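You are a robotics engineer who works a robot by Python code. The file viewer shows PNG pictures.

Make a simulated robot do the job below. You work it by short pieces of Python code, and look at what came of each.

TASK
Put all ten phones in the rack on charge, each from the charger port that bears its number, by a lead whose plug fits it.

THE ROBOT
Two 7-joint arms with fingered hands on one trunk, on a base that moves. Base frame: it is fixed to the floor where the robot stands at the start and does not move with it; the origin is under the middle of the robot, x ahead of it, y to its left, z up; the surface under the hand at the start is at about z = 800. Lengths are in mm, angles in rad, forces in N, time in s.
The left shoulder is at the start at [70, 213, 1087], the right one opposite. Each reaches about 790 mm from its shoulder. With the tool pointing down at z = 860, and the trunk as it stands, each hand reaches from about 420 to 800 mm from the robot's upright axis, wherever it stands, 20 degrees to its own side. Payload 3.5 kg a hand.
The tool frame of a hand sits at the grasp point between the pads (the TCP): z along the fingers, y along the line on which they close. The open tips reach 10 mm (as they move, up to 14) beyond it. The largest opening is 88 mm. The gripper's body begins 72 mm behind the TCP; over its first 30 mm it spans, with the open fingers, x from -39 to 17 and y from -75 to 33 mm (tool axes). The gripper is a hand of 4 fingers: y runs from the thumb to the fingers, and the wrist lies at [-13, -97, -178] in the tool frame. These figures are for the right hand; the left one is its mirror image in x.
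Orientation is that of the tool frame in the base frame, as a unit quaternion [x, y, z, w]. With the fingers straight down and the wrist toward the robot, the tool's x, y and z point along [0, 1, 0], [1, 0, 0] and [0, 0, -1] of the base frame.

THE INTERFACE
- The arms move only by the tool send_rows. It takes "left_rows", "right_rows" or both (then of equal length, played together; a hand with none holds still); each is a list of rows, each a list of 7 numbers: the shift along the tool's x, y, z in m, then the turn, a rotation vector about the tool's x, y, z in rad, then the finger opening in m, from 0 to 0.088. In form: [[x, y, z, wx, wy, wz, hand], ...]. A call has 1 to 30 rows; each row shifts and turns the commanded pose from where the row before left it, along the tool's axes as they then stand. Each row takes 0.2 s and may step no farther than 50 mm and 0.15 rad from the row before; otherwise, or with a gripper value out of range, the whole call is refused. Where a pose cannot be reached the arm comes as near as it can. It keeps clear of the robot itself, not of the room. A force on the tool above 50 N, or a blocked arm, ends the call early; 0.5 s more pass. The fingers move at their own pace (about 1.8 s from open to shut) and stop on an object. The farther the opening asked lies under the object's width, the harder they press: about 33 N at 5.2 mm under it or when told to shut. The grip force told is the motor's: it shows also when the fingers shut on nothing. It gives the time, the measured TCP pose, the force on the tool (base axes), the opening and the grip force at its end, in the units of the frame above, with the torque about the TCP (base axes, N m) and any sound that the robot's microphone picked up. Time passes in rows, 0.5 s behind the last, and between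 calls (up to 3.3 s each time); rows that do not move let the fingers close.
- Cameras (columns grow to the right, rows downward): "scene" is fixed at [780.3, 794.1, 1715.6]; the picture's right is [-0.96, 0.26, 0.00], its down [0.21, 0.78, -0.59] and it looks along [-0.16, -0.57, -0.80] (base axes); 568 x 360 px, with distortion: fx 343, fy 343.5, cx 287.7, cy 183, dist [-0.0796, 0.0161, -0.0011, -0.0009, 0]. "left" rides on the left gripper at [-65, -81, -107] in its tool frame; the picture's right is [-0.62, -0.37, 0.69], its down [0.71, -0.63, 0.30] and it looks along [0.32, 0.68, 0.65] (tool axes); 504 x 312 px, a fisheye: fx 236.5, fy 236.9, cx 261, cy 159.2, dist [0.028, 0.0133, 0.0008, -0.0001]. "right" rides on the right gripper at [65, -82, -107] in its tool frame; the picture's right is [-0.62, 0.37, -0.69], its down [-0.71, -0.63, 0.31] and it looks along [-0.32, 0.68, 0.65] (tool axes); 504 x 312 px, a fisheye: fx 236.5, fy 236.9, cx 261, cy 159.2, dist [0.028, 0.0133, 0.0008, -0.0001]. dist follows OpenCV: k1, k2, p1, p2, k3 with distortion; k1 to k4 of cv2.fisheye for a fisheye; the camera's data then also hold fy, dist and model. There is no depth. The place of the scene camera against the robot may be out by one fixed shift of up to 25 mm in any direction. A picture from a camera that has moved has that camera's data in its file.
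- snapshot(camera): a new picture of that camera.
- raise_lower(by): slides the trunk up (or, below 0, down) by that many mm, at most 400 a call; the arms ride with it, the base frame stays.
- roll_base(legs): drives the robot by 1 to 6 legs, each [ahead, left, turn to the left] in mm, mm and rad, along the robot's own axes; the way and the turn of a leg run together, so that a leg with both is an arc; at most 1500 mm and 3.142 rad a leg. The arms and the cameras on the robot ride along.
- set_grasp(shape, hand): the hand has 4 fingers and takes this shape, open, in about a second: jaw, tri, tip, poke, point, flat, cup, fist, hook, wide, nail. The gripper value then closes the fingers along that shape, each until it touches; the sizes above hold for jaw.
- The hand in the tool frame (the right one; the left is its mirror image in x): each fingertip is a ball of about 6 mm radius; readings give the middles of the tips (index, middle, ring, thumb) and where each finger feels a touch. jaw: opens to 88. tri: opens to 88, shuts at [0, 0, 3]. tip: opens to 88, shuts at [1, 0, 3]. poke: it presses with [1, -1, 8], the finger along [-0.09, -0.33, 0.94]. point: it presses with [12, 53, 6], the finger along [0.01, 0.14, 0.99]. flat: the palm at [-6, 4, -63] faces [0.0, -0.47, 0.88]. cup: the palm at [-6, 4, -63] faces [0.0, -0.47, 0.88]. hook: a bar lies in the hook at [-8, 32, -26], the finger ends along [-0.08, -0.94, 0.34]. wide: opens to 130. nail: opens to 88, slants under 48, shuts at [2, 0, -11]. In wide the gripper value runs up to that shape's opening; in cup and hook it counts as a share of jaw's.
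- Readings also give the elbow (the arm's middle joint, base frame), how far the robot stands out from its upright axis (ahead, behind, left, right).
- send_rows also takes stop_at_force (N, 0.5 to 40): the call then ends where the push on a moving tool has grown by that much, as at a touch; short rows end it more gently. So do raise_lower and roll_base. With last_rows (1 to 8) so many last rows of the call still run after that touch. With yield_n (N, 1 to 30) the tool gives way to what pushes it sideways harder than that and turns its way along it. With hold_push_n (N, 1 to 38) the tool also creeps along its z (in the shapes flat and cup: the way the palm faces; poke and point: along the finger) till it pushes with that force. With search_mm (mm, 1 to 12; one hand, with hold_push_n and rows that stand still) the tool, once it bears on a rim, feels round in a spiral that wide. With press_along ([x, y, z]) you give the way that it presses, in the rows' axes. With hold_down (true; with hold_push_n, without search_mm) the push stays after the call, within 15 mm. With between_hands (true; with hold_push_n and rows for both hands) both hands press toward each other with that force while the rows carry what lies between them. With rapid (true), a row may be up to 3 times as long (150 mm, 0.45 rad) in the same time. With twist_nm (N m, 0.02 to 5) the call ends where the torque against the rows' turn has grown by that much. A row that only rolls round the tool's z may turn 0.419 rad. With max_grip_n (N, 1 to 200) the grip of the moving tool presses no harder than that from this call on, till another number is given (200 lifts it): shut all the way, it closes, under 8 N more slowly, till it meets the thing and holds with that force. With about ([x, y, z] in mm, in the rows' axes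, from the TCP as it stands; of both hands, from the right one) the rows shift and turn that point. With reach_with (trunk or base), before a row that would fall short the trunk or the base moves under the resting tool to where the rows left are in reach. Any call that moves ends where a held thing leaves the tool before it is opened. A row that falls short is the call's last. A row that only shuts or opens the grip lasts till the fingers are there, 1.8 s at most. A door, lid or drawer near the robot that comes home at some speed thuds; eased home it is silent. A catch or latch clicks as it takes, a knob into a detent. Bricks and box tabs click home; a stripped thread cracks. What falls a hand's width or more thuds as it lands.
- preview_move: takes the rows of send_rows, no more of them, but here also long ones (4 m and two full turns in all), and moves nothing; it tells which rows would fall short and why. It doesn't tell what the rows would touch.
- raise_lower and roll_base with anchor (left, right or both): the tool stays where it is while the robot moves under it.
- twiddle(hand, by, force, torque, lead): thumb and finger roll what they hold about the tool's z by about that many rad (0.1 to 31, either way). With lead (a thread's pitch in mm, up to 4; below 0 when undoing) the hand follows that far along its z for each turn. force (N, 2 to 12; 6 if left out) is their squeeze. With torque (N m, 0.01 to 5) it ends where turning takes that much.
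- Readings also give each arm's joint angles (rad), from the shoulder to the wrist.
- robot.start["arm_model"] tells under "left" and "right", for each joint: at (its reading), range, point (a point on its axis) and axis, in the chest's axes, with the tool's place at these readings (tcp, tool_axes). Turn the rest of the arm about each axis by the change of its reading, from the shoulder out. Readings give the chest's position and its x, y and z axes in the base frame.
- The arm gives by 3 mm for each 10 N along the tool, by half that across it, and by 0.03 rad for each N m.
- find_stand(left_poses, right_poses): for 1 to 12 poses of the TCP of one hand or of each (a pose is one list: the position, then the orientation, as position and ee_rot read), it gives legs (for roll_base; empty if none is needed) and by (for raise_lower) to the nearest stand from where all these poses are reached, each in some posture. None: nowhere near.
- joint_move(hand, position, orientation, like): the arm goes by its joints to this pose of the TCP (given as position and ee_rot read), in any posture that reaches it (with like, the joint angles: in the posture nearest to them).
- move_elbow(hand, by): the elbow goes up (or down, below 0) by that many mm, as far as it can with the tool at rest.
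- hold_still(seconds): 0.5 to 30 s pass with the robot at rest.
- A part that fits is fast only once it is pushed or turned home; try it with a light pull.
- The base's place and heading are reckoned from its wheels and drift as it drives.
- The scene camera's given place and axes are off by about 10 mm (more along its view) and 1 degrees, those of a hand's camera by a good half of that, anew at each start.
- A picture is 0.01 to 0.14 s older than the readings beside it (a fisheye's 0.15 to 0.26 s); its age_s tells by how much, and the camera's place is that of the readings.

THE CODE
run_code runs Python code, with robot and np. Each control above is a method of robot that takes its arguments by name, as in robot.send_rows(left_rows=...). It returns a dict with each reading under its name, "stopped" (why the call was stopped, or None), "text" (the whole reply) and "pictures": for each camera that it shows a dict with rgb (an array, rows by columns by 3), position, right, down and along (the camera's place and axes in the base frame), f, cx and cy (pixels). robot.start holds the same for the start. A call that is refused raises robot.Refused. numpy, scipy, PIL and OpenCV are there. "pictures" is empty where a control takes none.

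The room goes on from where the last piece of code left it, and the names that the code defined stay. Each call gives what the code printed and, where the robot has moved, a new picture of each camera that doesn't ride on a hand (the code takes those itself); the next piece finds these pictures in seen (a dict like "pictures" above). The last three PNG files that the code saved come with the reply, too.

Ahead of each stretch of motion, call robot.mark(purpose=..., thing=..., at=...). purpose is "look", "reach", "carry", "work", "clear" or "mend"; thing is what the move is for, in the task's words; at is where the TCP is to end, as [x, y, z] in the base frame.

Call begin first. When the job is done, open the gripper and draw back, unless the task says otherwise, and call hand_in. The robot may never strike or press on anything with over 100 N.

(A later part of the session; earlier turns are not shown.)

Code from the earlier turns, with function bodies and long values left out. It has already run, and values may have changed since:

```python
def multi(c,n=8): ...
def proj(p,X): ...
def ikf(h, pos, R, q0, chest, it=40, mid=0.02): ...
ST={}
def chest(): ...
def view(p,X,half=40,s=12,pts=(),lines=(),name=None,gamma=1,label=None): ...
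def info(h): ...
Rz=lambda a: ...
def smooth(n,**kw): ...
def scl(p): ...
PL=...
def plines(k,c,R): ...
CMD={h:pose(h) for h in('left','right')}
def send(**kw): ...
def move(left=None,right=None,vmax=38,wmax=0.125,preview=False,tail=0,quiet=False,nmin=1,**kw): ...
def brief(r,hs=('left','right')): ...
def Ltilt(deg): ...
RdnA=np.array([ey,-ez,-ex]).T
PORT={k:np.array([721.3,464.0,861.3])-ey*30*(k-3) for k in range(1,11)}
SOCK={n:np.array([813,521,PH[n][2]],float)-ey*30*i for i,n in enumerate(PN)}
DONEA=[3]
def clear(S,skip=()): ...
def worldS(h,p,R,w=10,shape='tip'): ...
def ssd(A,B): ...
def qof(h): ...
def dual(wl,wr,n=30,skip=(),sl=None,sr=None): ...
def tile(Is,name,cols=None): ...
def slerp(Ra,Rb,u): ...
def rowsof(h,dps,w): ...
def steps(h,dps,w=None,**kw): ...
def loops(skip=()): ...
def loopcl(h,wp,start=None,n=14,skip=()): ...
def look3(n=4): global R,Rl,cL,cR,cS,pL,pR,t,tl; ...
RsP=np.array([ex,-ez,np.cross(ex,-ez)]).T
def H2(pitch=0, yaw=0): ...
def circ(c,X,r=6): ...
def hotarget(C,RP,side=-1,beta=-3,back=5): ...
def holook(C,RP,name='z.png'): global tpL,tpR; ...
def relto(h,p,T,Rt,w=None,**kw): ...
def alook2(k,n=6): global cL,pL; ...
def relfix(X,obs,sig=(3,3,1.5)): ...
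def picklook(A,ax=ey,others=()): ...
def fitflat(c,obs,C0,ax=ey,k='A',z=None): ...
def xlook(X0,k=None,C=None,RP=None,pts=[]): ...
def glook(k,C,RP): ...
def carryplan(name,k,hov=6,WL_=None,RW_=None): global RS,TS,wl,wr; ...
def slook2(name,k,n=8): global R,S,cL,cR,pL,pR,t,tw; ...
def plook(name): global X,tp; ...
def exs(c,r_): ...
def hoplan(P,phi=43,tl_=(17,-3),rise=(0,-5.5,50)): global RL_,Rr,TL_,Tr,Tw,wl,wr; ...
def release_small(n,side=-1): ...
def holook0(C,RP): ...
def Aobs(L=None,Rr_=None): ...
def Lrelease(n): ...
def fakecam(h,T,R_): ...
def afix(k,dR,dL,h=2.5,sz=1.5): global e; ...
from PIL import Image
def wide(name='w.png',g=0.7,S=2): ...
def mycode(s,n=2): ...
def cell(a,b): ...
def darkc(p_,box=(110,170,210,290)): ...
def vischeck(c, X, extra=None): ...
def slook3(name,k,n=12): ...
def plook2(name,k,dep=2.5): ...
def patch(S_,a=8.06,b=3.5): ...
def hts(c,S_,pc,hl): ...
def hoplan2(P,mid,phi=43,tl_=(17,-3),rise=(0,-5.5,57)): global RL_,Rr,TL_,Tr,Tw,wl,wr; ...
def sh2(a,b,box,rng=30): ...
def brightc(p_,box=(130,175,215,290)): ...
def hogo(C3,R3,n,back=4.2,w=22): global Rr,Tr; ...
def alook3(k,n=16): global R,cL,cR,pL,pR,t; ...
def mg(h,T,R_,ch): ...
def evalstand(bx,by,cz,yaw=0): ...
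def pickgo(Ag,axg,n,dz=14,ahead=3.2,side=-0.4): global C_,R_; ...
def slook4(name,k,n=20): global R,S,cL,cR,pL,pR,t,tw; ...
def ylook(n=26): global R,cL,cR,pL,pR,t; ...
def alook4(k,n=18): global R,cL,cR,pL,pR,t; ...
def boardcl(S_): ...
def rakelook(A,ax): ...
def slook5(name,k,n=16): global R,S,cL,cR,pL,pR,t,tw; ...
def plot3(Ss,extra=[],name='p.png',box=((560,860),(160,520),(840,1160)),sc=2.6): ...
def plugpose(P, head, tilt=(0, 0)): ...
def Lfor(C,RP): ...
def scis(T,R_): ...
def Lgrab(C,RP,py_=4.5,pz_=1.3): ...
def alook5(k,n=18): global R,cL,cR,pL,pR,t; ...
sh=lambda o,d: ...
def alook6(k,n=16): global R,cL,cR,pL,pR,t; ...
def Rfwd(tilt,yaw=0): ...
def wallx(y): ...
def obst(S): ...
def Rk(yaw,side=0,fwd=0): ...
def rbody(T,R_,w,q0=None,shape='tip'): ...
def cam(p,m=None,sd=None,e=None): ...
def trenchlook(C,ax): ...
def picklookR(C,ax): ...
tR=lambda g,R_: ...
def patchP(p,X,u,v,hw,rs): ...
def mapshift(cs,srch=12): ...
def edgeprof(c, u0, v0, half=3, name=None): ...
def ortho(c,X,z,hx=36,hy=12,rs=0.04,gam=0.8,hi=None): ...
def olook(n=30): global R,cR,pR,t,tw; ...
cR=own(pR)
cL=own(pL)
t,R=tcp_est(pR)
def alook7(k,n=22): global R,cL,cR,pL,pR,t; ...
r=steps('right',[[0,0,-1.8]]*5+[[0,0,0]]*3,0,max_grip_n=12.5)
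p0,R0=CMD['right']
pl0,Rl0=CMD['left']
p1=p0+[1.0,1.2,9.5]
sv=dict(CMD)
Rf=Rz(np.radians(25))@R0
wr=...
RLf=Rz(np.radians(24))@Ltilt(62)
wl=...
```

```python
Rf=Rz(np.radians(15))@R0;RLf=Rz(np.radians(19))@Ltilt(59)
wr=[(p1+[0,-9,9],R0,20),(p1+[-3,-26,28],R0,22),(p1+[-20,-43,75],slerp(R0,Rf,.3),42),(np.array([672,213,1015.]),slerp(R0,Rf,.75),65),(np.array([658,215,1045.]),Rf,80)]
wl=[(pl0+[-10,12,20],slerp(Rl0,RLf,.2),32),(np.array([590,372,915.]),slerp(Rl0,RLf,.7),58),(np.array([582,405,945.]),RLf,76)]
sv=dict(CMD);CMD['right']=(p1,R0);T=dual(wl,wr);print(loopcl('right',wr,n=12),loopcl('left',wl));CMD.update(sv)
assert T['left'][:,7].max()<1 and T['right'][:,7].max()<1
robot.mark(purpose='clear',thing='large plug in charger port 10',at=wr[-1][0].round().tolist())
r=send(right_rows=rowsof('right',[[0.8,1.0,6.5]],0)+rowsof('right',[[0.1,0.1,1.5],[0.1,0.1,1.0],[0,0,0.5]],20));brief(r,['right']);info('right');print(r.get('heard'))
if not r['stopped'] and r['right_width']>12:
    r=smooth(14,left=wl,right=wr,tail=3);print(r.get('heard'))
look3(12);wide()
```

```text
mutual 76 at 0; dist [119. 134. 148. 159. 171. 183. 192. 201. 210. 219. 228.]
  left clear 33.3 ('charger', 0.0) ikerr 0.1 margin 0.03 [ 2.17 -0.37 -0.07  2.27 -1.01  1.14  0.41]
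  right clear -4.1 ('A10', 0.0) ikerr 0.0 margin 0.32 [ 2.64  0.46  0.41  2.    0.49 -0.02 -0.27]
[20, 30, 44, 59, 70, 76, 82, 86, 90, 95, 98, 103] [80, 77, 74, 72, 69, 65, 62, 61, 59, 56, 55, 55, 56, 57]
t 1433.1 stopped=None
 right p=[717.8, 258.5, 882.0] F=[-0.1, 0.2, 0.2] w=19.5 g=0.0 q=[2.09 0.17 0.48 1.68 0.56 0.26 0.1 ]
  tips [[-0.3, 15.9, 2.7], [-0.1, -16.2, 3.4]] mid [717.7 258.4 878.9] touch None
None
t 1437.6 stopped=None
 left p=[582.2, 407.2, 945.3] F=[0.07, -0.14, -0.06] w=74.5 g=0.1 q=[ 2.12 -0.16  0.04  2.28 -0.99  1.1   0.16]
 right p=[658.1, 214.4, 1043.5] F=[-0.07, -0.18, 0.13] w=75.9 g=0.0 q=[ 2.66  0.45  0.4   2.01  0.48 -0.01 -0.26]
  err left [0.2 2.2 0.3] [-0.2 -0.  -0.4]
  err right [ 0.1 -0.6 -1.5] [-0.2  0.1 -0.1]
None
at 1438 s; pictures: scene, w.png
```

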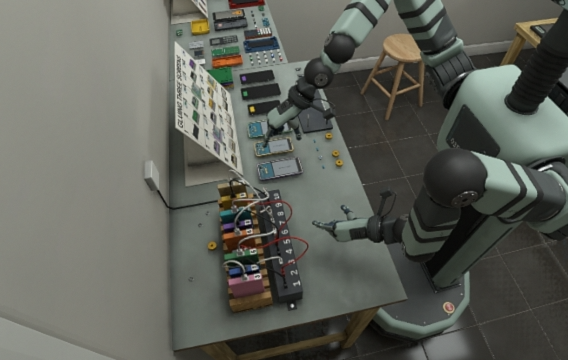

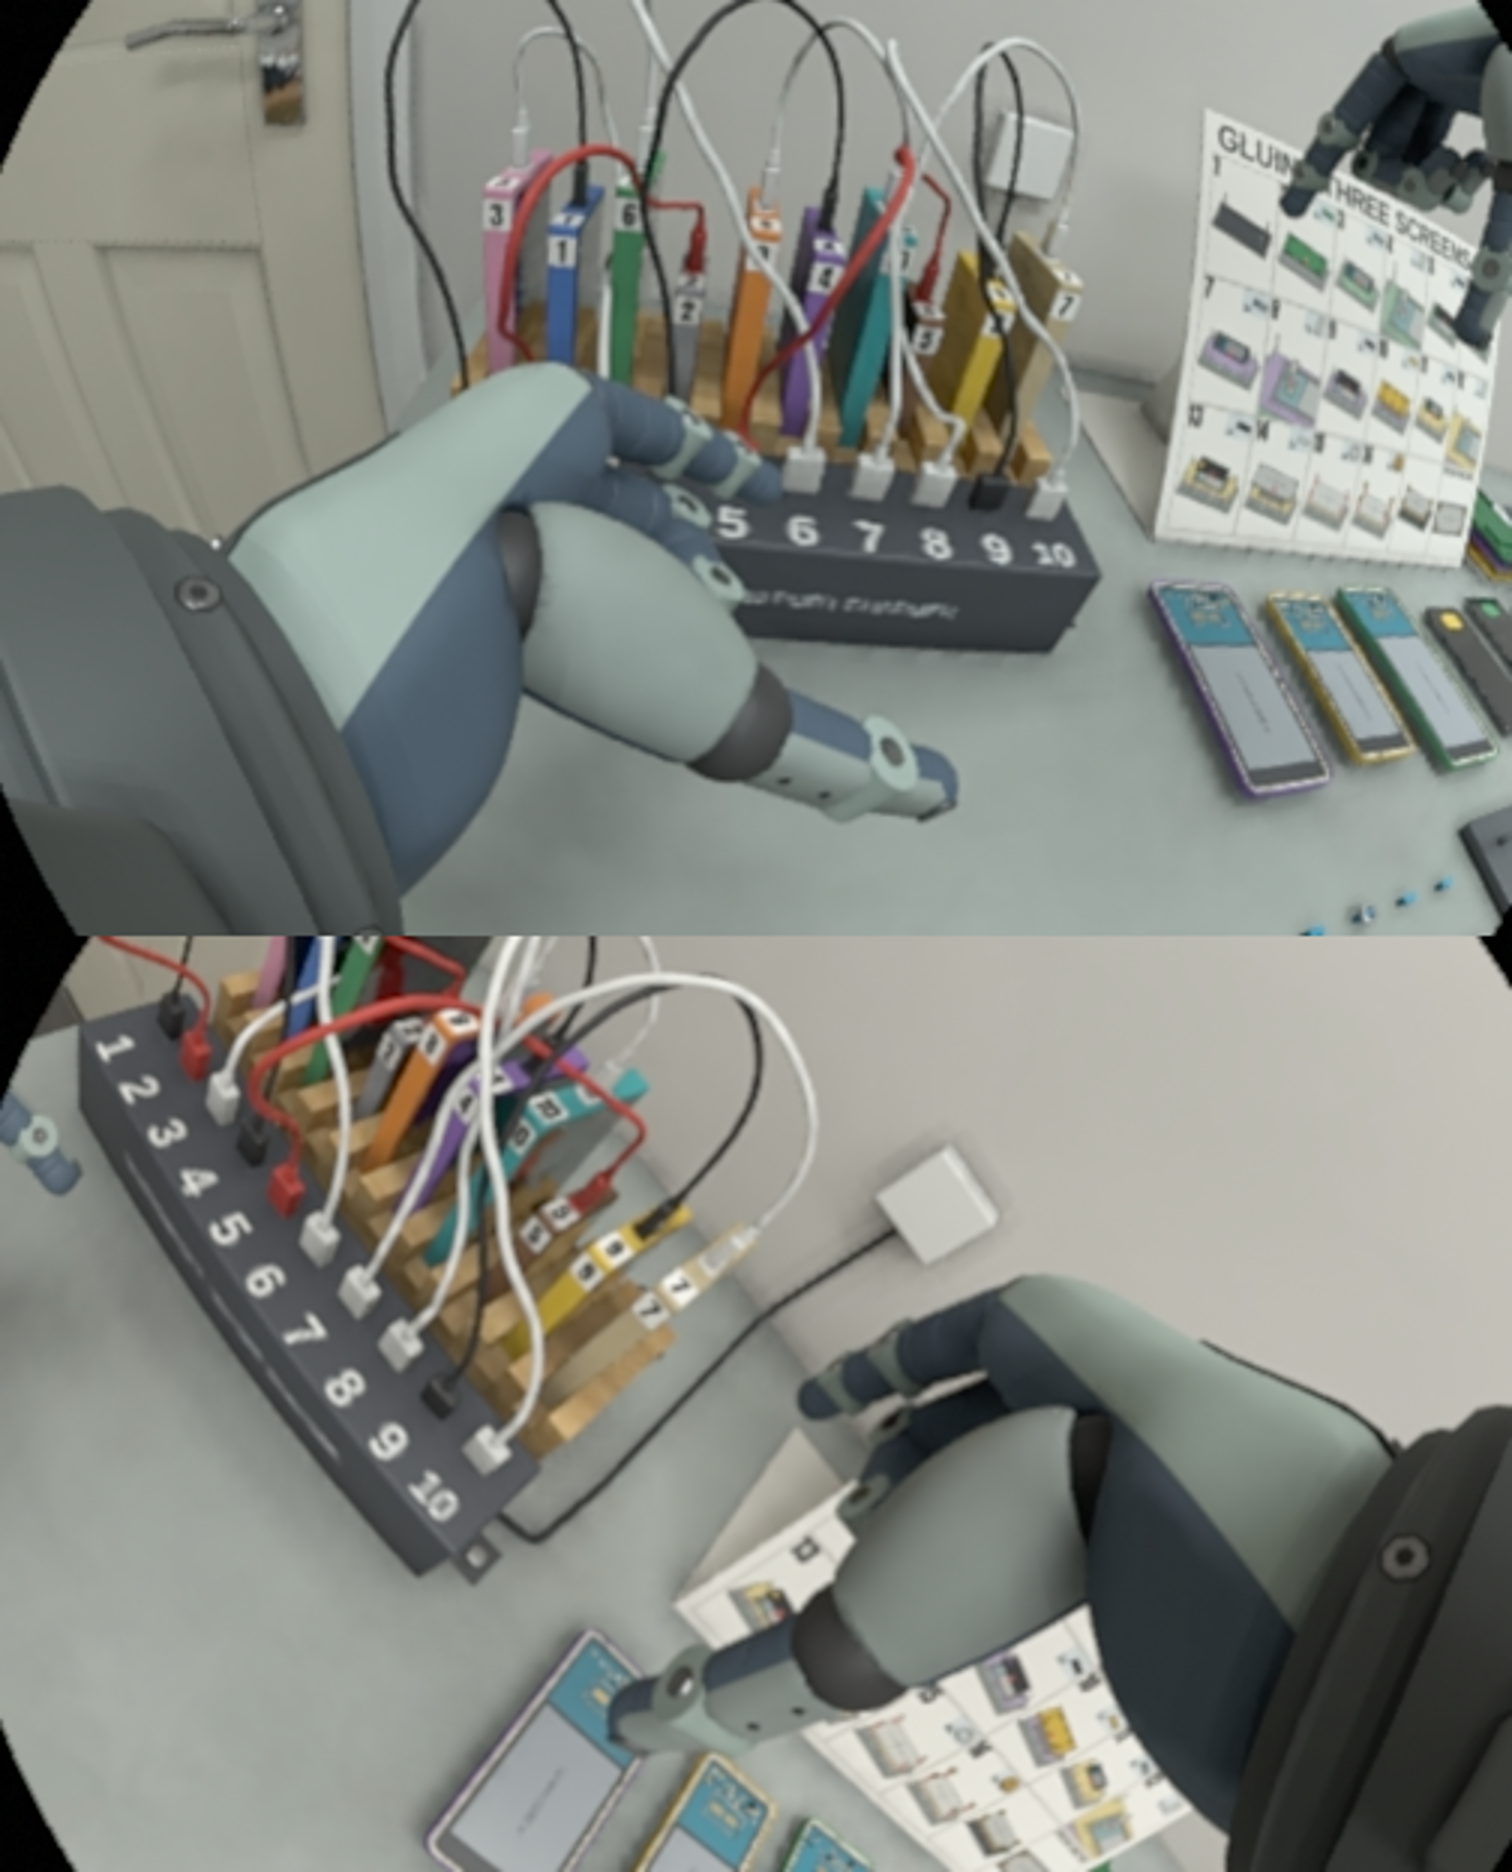

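```python
look3(24);cS=scl(multi('scene',16))
ims=[]
for k in range(1,11):
    ims.append(view(cR,PORT[k]+[0,0,10],16,12,gamma=0.7,lines=plines('A',PORT[k]+[0,0,10.3],RdnA)[:1]))
tile(ims,'a.png',5)
tile([view(cL,(205,70),48,10,gamma=0.9),view(cL,(320,85),48,10,gamma=0.9),view(cR,(205,75),52,9,gamma=0.9),view(cS,(250,245),70,7,gamma=0.9)],'b.png',2)
print(PL)
```

```text
{'A': {'b': (7.5, 9.3, 3.5), 'm': (6, 9.2, 2.25)}, 'C': {'b': (5.8, 9.2, 3.2), 'm': (4.15, 6.7, 1.25)}, 'M': {'b': (5.3, 9.2, 3.1), 'm': (3.45, 5.8, 0.95)}, 'R': {'b': (4, 10, 4), 'm': (1.4, 8, 1.4)}}
at 1438 s; pictures: a.png, b.png
```

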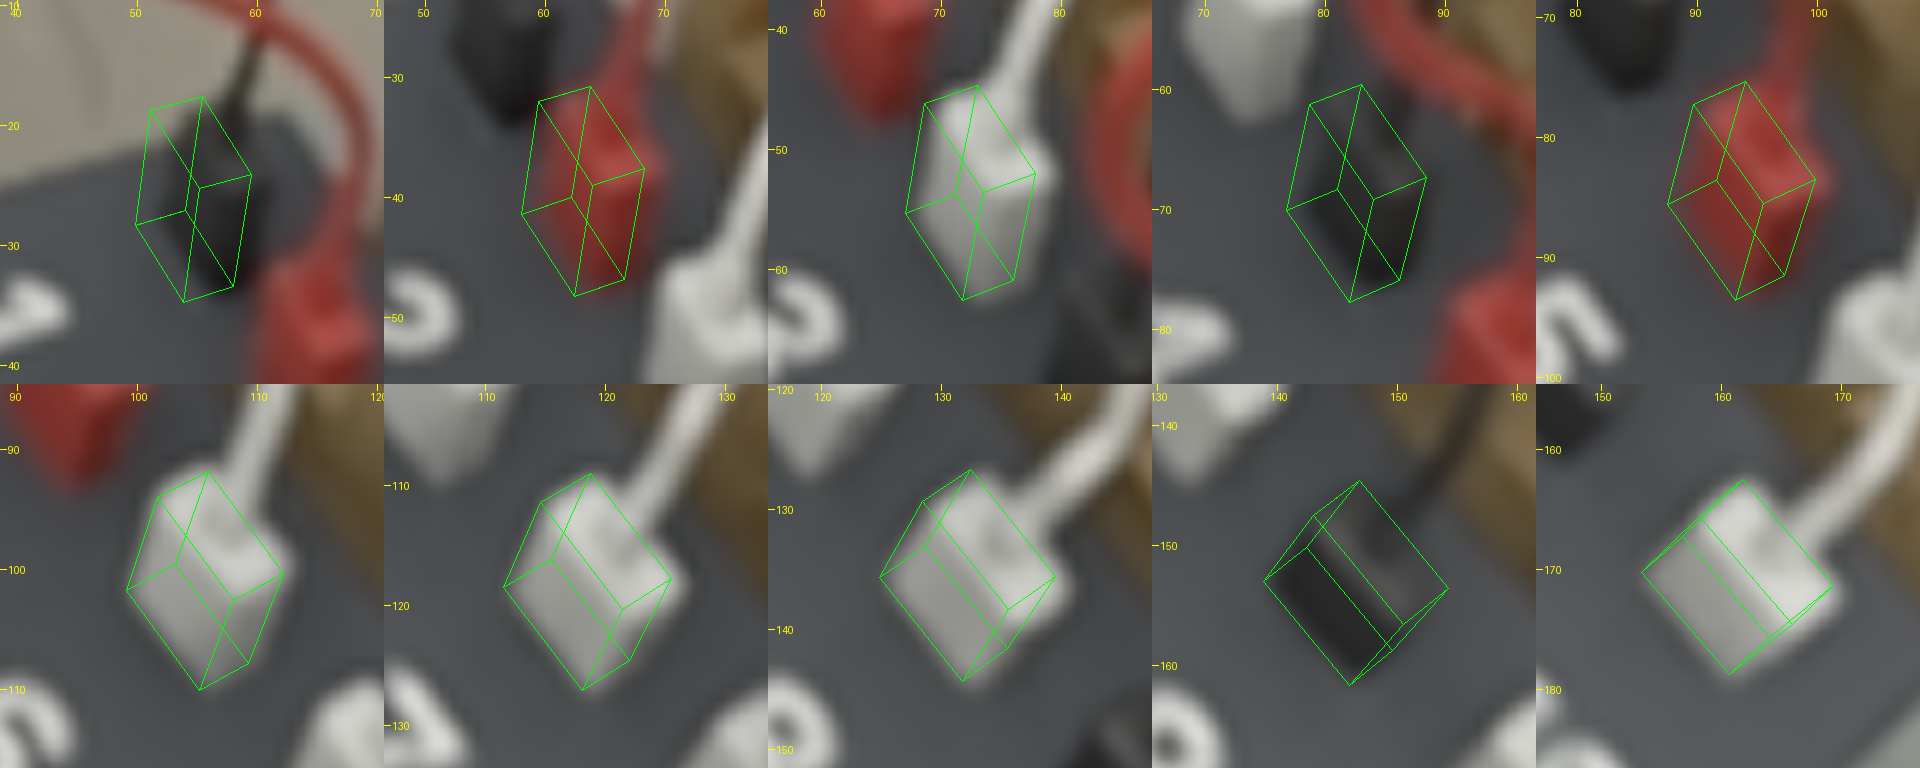

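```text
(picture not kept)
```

```python
KIND={'pink':'C','blue':'M','green':'C','grey':'R','orange':'C','purple':'M','teal':'C','brown':'R','yellow':'M','tan':'C'}
ims=[]
for k in SOCK:
    kk=KIND[k];ims.append(view(cL,SOCK[k]+[0,0,10],16,12,gamma=0.7,lines=plines(kk,SOCK[k]+[0,0,PL[kk]['b'][1]+0.5],RsP)[:1]))
for k in SOCK: ims.append(view(cL,SOCK[k]+[0,0,10],16,12,gamma=0.7))
tile(ims,'a.png',5)
s0=np.array(robot.start['pictures']['scene']['rgb']).astype(np.uint8);s1=np.clip(np.array(cS['rgb']),0,255).astype(np.uint8);print(s0.shape,s1.shape)
cr=lambda a:Image.fromarray(a[0:350,150:420]).resize((945,1225),Image.BICUBIC)
o=Image.new('RGB',(1890,1225));o.paste(cr(s0),(0,0));o.paste(cr(s1),(945,0));o.save('b.png')
```

```text
(360, 568, 3) (360, 568, 3)
at 1438 s; pictures: a.png, b.png
```

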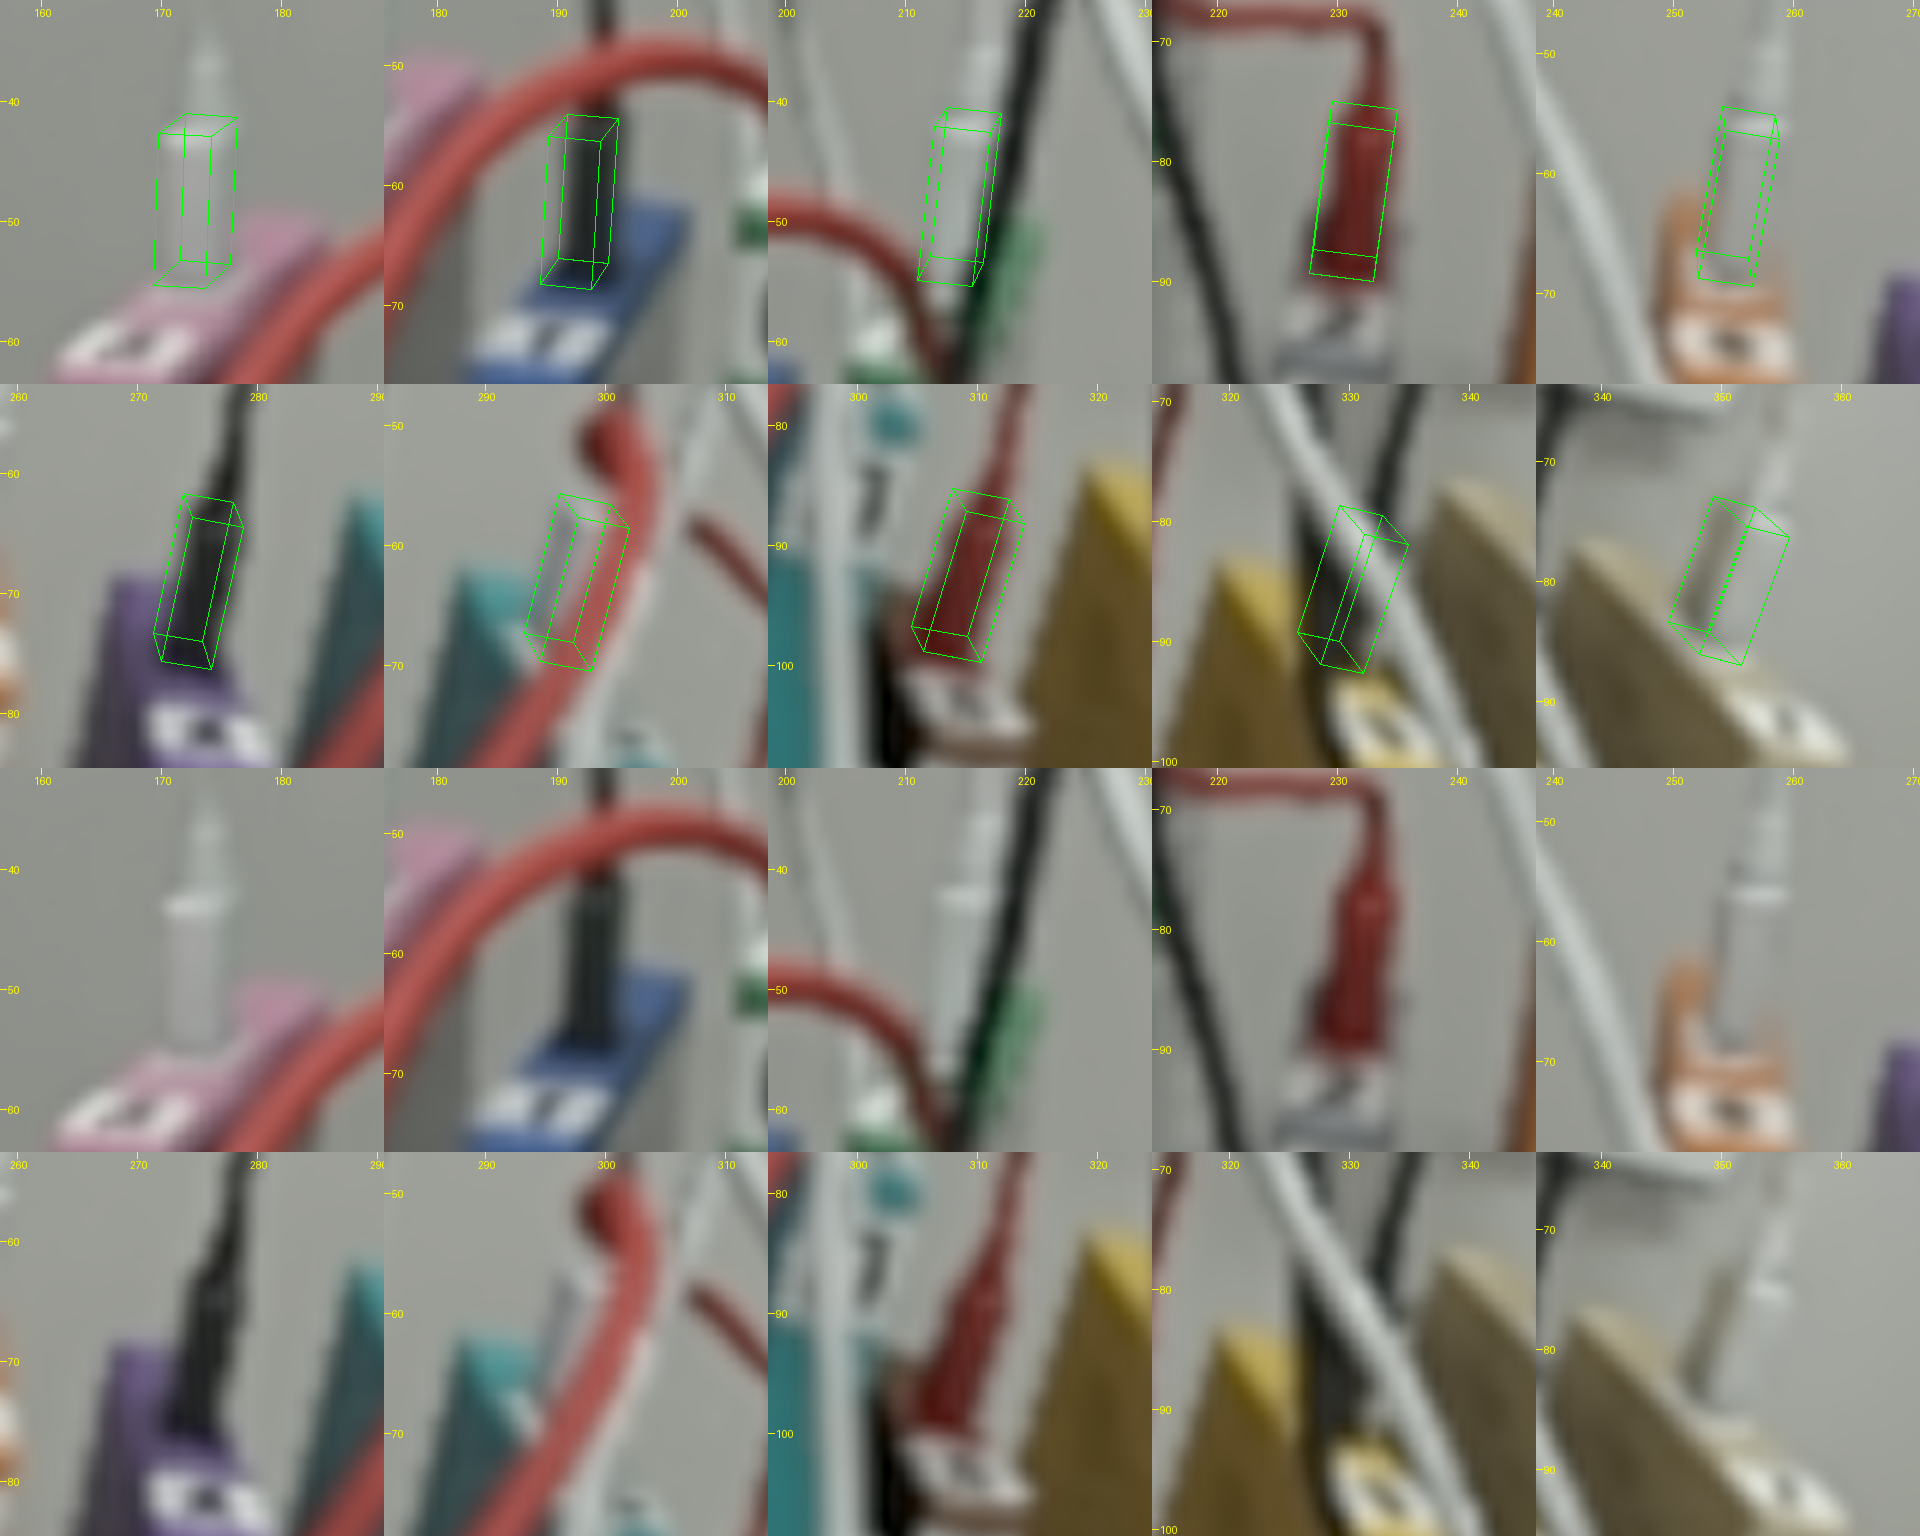

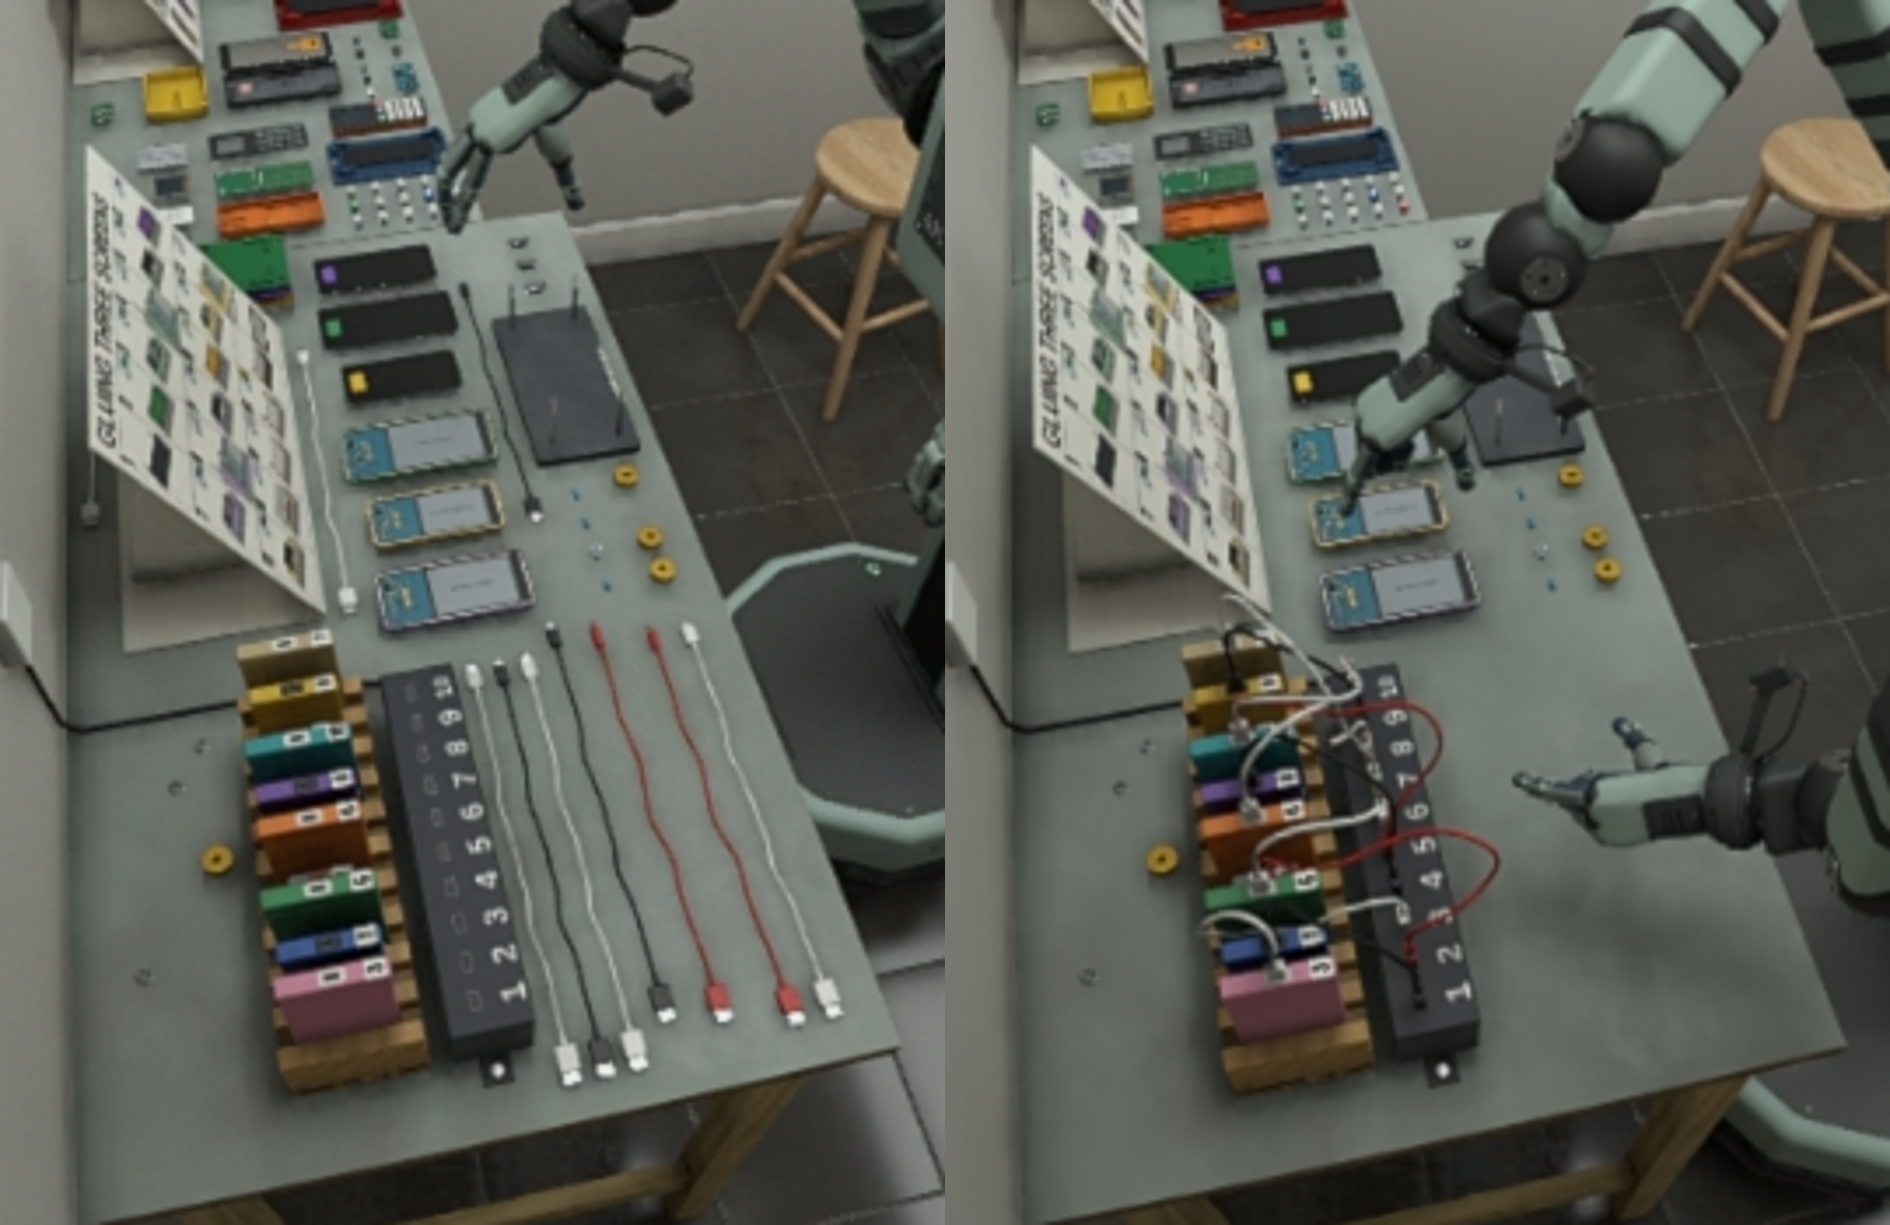

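Request:
hand_in()

```text
Handed in.
```

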